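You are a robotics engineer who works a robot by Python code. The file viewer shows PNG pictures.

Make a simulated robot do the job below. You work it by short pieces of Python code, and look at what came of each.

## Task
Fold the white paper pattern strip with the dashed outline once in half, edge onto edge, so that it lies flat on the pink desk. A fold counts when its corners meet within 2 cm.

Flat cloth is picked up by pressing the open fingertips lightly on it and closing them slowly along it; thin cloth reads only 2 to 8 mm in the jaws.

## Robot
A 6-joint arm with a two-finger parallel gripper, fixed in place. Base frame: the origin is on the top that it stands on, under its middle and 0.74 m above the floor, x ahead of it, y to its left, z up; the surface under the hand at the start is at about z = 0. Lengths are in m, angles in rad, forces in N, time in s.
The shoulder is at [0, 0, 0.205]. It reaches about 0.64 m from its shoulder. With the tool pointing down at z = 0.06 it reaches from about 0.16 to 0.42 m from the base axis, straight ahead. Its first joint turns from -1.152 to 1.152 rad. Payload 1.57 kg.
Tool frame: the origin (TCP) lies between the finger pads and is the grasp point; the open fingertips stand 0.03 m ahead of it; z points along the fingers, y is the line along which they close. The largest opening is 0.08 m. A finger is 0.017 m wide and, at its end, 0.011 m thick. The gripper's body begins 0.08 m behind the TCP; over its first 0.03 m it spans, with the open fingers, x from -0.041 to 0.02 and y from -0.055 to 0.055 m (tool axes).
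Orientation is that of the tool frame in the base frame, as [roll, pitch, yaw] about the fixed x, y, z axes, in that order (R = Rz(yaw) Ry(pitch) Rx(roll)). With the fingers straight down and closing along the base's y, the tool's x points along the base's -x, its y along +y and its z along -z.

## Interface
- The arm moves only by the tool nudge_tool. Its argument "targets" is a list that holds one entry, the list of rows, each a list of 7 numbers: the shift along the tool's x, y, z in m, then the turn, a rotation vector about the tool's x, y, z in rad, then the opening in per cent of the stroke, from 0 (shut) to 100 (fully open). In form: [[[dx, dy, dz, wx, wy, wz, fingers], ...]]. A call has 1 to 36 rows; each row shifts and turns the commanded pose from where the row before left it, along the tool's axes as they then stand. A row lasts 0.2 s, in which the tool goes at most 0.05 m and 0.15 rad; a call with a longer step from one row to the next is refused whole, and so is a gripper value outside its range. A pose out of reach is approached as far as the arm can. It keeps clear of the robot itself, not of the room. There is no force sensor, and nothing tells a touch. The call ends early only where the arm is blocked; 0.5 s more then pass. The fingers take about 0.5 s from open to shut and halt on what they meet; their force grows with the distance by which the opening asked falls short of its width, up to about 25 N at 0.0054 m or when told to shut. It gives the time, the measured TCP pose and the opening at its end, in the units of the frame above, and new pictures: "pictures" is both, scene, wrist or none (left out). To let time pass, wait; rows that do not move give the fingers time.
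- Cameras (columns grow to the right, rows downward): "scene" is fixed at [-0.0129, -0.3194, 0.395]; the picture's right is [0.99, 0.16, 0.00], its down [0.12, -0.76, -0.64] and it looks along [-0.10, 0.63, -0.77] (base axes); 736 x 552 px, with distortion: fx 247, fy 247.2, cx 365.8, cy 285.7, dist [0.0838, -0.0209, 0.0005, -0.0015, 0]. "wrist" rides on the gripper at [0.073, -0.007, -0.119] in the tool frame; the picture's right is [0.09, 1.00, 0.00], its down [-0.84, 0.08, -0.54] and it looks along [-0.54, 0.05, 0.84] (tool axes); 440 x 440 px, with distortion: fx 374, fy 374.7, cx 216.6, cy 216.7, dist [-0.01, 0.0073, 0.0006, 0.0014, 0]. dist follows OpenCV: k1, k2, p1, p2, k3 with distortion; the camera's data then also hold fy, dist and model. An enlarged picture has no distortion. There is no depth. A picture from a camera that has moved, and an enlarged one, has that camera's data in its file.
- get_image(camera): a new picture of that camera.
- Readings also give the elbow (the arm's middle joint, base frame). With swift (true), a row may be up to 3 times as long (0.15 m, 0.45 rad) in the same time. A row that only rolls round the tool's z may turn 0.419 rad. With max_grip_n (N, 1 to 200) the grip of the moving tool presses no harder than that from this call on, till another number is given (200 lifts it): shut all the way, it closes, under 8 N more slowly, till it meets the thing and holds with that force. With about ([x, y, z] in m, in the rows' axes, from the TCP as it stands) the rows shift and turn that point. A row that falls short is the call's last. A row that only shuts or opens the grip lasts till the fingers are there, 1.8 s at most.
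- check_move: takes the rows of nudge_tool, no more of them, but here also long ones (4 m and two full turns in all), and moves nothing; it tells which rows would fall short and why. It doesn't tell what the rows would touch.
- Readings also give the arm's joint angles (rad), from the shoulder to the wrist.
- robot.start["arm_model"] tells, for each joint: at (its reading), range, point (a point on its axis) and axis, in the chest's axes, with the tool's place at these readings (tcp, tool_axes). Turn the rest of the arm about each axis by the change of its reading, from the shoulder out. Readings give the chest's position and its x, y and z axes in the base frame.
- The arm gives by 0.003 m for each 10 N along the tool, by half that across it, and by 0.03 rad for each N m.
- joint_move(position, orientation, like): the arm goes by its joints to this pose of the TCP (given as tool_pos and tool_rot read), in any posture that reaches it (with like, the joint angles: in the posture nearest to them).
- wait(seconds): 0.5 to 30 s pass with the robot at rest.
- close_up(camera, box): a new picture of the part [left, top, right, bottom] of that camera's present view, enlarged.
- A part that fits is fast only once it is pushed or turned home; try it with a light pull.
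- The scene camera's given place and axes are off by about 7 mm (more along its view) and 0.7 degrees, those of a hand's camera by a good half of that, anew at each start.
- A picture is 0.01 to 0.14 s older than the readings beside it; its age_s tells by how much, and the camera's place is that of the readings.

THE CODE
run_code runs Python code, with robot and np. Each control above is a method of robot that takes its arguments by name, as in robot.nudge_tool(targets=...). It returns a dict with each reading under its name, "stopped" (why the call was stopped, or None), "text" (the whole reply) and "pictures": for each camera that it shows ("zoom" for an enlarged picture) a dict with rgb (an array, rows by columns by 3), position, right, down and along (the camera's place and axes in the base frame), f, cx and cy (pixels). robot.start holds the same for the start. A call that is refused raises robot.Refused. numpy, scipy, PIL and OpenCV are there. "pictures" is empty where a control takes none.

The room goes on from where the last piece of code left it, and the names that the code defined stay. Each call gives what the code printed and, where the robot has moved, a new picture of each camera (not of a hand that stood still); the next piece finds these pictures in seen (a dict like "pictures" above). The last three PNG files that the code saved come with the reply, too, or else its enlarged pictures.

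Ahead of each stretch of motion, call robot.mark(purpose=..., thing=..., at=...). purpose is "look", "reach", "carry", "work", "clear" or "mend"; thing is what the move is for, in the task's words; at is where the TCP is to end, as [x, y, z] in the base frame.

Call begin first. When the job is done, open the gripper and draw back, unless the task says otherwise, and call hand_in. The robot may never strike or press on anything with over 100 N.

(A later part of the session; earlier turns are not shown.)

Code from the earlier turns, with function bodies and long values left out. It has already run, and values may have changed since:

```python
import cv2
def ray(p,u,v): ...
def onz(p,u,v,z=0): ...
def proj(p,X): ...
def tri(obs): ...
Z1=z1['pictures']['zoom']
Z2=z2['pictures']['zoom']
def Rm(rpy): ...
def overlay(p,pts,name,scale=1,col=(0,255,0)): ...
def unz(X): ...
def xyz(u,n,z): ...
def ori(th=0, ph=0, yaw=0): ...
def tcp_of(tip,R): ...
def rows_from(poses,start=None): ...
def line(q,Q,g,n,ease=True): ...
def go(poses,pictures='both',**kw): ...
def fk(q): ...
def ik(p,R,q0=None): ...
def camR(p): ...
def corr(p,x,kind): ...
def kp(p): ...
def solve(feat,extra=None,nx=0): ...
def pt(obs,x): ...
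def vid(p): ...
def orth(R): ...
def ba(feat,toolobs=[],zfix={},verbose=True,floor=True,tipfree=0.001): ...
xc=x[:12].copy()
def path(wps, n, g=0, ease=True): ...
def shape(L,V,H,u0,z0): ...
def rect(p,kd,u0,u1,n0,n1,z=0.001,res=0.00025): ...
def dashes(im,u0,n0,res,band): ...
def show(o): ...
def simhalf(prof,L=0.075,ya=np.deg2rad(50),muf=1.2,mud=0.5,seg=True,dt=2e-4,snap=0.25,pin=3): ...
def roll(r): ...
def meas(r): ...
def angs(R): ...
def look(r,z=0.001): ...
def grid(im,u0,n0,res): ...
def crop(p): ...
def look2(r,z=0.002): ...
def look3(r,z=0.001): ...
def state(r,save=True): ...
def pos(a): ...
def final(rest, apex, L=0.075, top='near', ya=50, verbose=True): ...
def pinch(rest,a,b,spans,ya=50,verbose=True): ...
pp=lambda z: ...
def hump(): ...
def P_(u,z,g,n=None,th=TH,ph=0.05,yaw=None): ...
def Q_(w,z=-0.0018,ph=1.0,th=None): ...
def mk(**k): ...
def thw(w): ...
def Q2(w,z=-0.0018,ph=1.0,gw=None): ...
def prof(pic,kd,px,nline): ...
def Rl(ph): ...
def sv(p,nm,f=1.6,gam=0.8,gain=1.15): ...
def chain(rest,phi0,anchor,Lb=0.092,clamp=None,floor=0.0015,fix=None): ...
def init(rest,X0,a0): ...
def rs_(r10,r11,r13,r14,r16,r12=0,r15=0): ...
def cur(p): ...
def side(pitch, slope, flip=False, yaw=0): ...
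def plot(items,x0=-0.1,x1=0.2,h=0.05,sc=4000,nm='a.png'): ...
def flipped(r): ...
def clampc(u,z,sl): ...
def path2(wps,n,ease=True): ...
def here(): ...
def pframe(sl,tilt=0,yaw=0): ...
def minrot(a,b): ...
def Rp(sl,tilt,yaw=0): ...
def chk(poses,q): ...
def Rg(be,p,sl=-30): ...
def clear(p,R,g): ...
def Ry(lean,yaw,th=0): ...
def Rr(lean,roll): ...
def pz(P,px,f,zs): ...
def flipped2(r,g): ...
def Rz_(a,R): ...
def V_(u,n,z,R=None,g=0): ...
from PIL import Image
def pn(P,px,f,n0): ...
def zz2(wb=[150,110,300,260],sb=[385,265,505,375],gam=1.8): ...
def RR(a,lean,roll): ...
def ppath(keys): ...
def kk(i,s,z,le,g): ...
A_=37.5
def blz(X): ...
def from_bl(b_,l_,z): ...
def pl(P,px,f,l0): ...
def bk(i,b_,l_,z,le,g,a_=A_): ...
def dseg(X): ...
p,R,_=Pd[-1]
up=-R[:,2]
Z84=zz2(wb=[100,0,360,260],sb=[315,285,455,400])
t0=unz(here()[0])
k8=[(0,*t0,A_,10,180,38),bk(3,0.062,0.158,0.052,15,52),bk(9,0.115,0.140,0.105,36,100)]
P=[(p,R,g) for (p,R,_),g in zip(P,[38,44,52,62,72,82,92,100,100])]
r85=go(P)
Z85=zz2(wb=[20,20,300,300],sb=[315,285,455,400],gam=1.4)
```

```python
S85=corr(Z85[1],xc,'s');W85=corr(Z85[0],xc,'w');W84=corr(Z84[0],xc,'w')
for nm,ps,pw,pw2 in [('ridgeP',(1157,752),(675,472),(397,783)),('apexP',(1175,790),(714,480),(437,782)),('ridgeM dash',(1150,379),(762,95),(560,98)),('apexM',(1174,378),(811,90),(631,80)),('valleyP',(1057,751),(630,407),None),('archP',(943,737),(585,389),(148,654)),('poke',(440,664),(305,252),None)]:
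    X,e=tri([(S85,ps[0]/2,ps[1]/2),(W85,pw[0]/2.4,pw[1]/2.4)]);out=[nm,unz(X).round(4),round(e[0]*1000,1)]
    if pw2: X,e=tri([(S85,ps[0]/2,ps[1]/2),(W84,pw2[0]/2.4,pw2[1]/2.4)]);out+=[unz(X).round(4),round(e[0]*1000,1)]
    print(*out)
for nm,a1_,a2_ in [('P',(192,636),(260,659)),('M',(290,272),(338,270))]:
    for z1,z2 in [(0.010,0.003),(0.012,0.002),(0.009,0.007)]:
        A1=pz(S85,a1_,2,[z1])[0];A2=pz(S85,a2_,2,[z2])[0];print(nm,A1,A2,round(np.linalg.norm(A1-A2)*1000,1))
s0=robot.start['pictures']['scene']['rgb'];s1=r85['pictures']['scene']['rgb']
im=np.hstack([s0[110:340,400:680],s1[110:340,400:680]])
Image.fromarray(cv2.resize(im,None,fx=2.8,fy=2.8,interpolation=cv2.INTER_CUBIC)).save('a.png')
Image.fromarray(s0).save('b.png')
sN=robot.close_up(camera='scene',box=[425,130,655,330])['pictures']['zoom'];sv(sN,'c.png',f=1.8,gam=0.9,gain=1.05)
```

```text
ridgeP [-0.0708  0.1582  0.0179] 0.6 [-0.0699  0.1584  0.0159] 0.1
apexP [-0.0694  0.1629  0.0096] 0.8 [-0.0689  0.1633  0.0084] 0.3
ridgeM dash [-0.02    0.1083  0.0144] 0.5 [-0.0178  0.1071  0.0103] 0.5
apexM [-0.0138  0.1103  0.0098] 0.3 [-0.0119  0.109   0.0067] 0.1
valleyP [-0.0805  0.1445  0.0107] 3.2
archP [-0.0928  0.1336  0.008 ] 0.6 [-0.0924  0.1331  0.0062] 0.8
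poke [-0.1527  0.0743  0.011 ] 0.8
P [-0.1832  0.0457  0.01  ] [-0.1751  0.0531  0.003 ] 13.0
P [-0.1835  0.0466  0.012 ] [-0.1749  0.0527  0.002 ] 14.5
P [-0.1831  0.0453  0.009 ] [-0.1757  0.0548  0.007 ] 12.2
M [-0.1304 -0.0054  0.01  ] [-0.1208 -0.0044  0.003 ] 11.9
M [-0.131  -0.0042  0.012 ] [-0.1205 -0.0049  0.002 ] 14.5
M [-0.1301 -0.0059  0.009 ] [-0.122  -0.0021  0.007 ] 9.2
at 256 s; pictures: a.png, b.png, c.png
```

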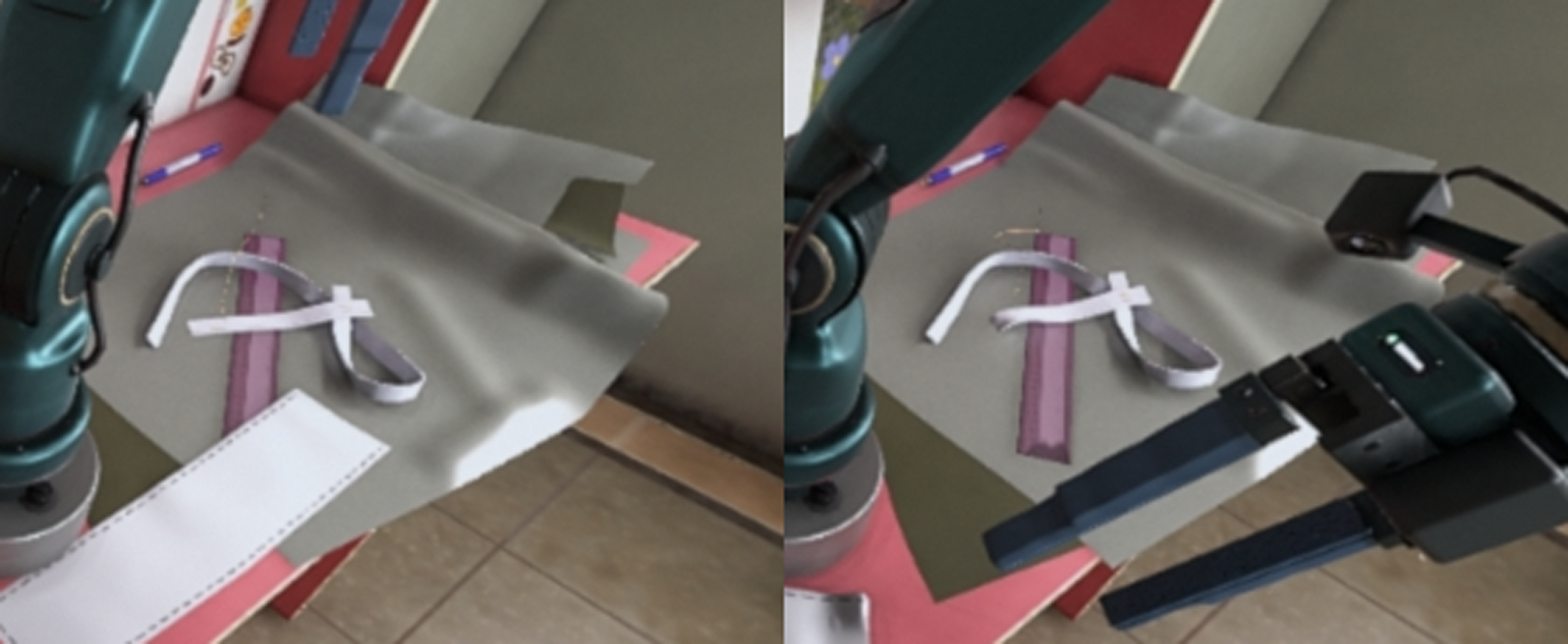

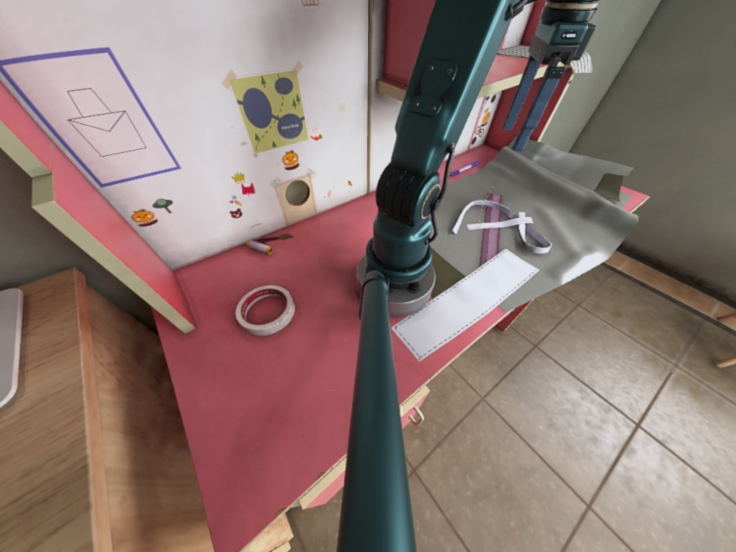

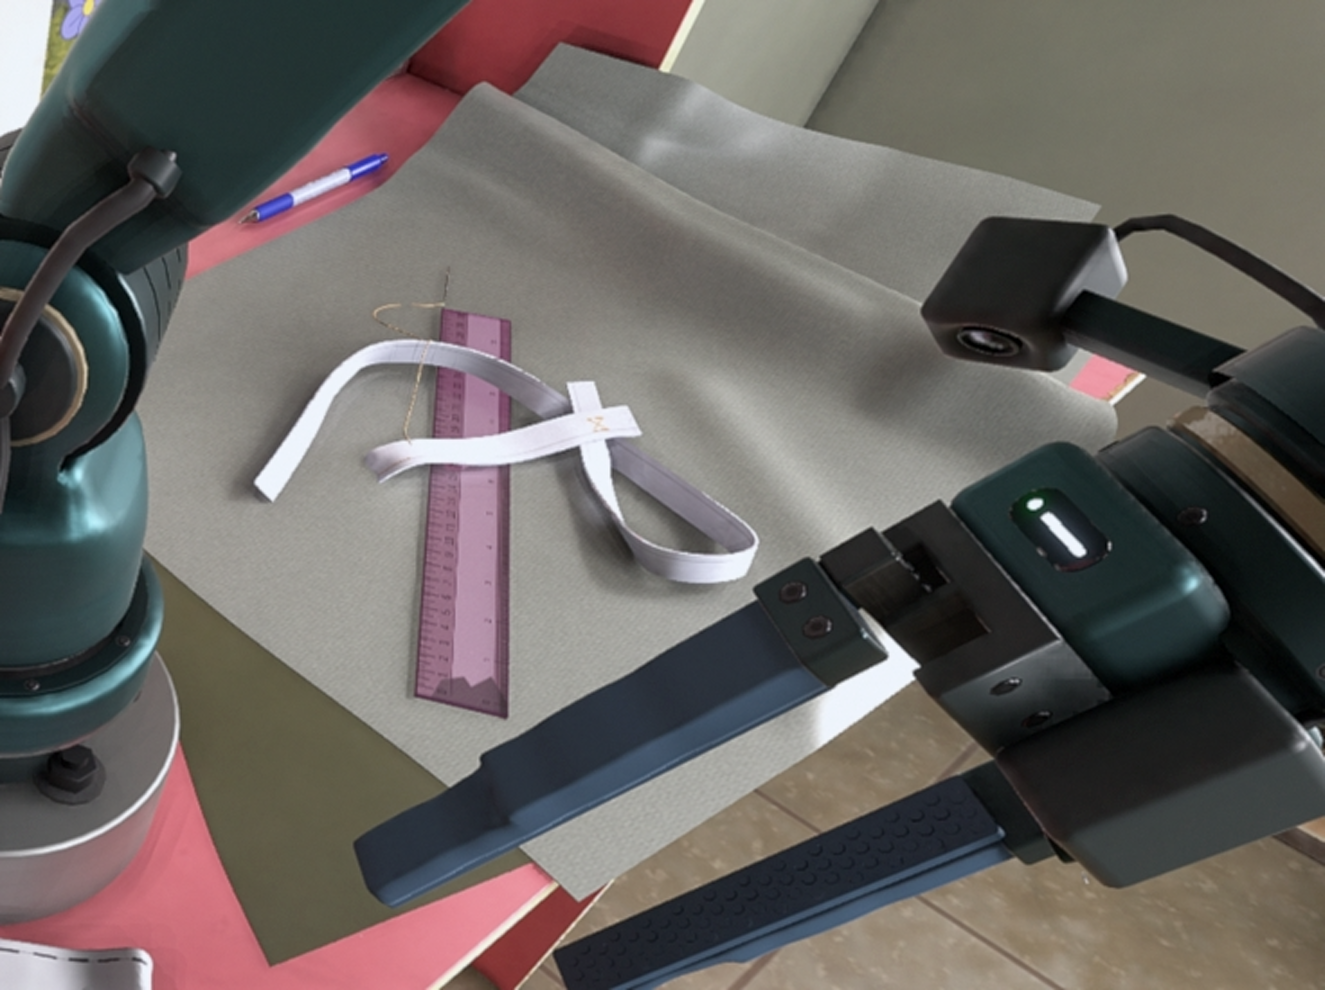

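```python
sM=robot.close_up(camera='scene',box=[468,172,518,212])['pictures']['zoom']
def rr_(P): return cv2.resize(rect(P,'s',0.38,0.60,-0.22,-0.02,z=0.003,res=0.0005),None,fx=1.5,fy=1.5,interpolation=cv2.INTER_CUBIC)
ims=[rr_(Z1),rr_(Z2),rr_(sM)]
for im in ims:
    for i in range(0,660,150): cv2.line(im,(i,0),(i,8),(255,0,0),1)
    for j in range(0,600,150): cv2.line(im,(0,j),(8,j),(255,0,0),1)
Image.fromarray(np.clip(np.hstack(ims)*1.3,0,255).astype('uint8')).save('a.png')
```

```text
at 256 s; pictures: a.png
```

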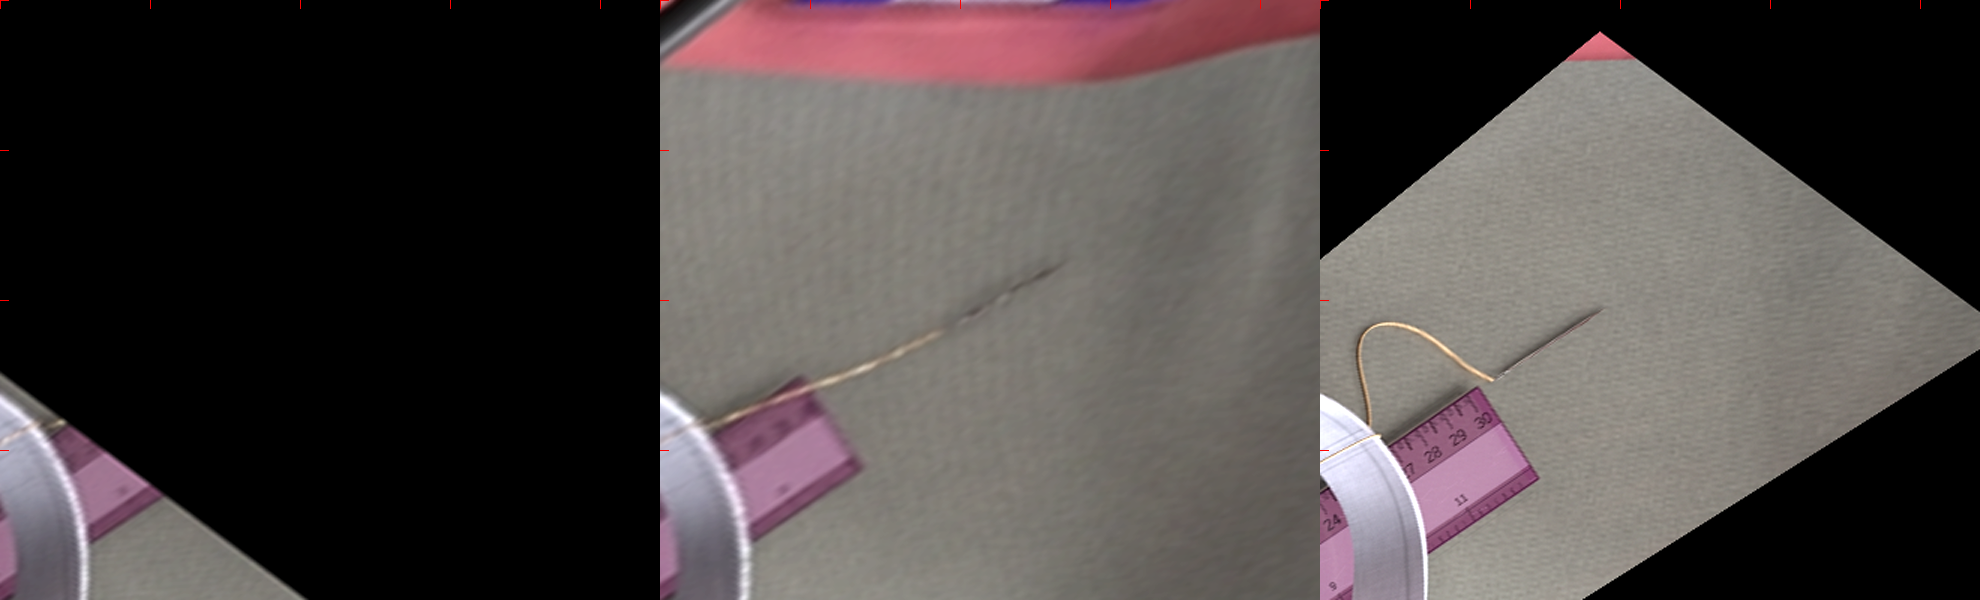

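```python
robot.wait(seconds=5)
sE=robot.close_up(camera='scene',box=[315,285,455,400])['pictures']['zoom'];sv(sE,'a.png',f=2,gam=0.85,gain=1.1)
g0=cv2.cvtColor(Z85[1]['rgb'],cv2.COLOR_RGB2GRAY);g1=cv2.cvtColor(sE['rgb'],cv2.COLOR_RGB2GRAY)
pt=np.float32([[96,318],[145,136],[108,309],[166,147],[587,395],[586,189]])[:,None]
p2,st,_=cv2.calcOpticalFlowPyrLK(g0,g1,pt,None);print((p2-pt)[:,0].round(2))
```

```text
[[-0.04 -0.  ]
 [-0.02 -0.  ]
 [-0.03 -0.  ]
 [-0.03 -0.  ]
 [-0.06  0.12]
 [-0.01  0.03]]
at 261 s; pictures: scene, wrist, a.png
```

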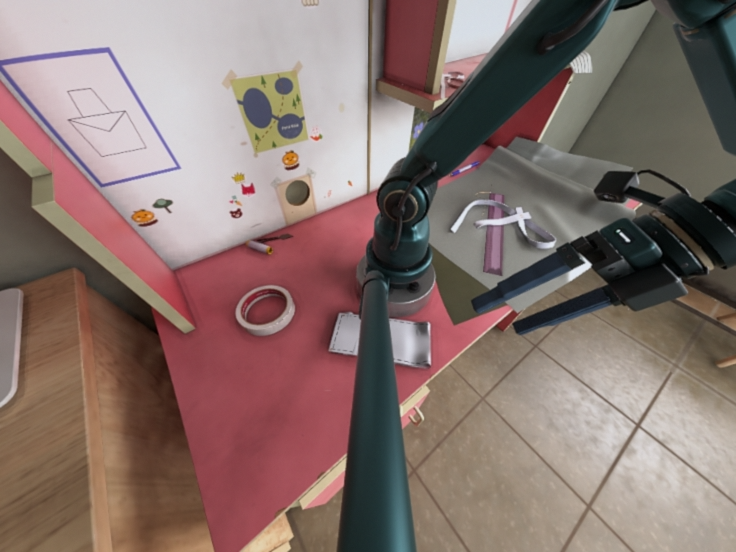

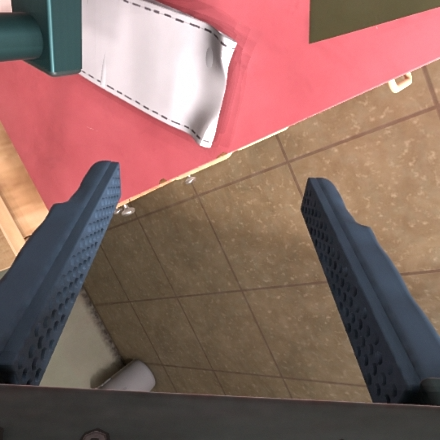

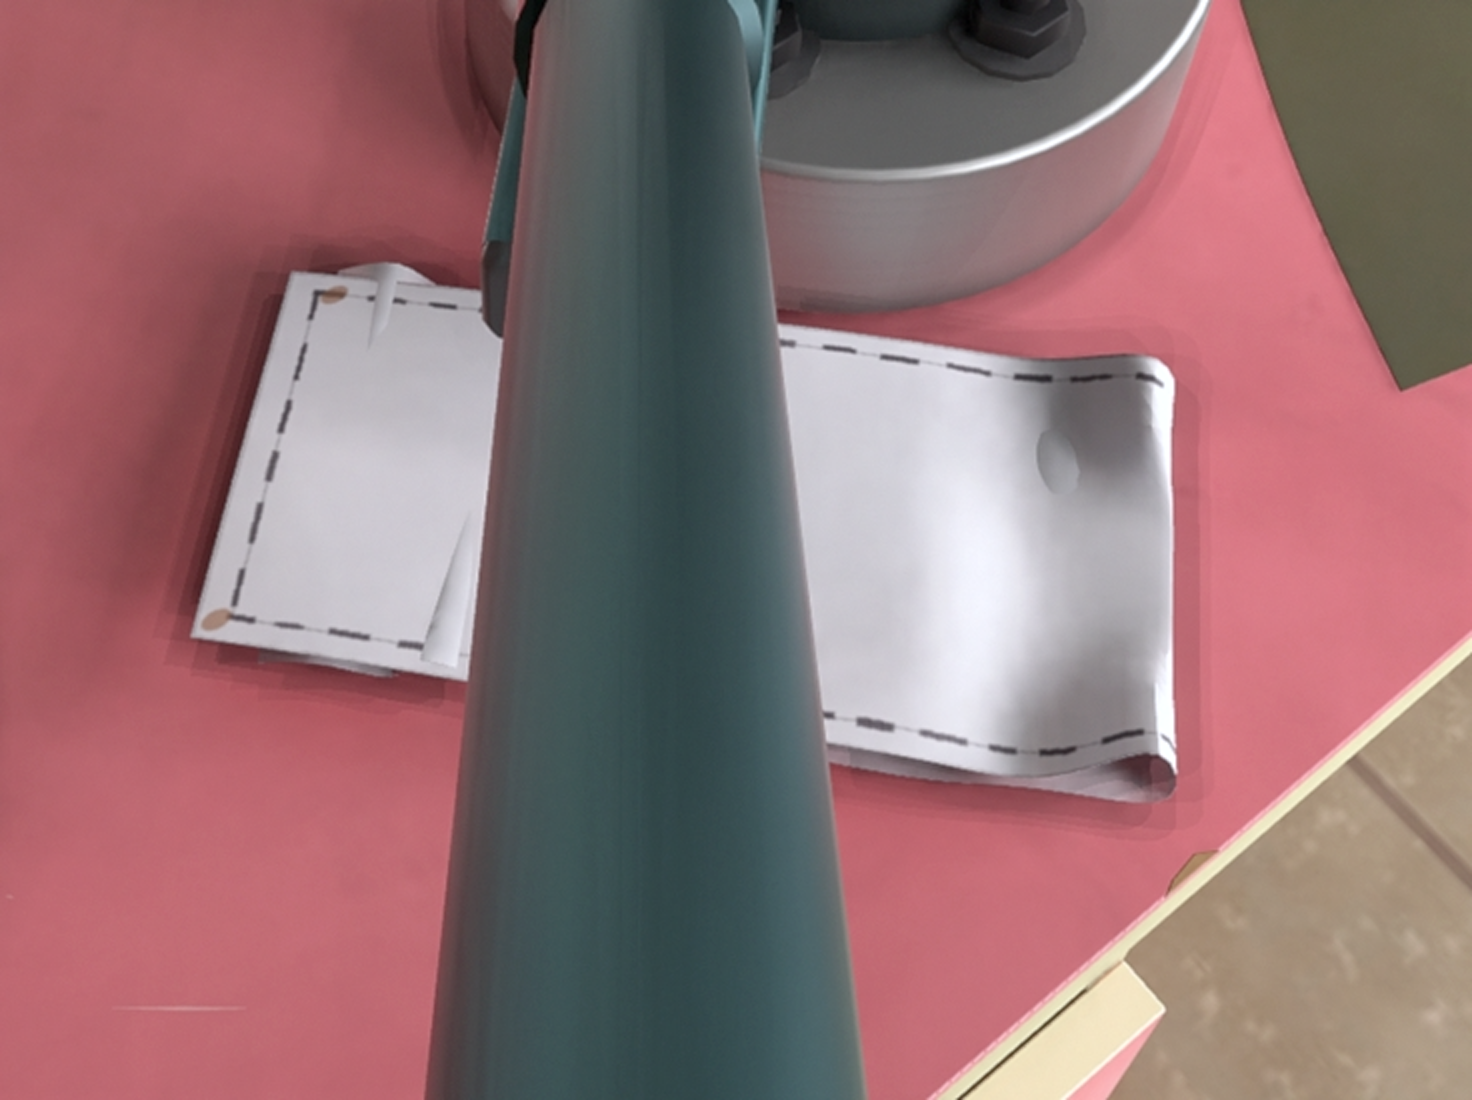

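Request:
hand_in()

```text
Handed in.
```

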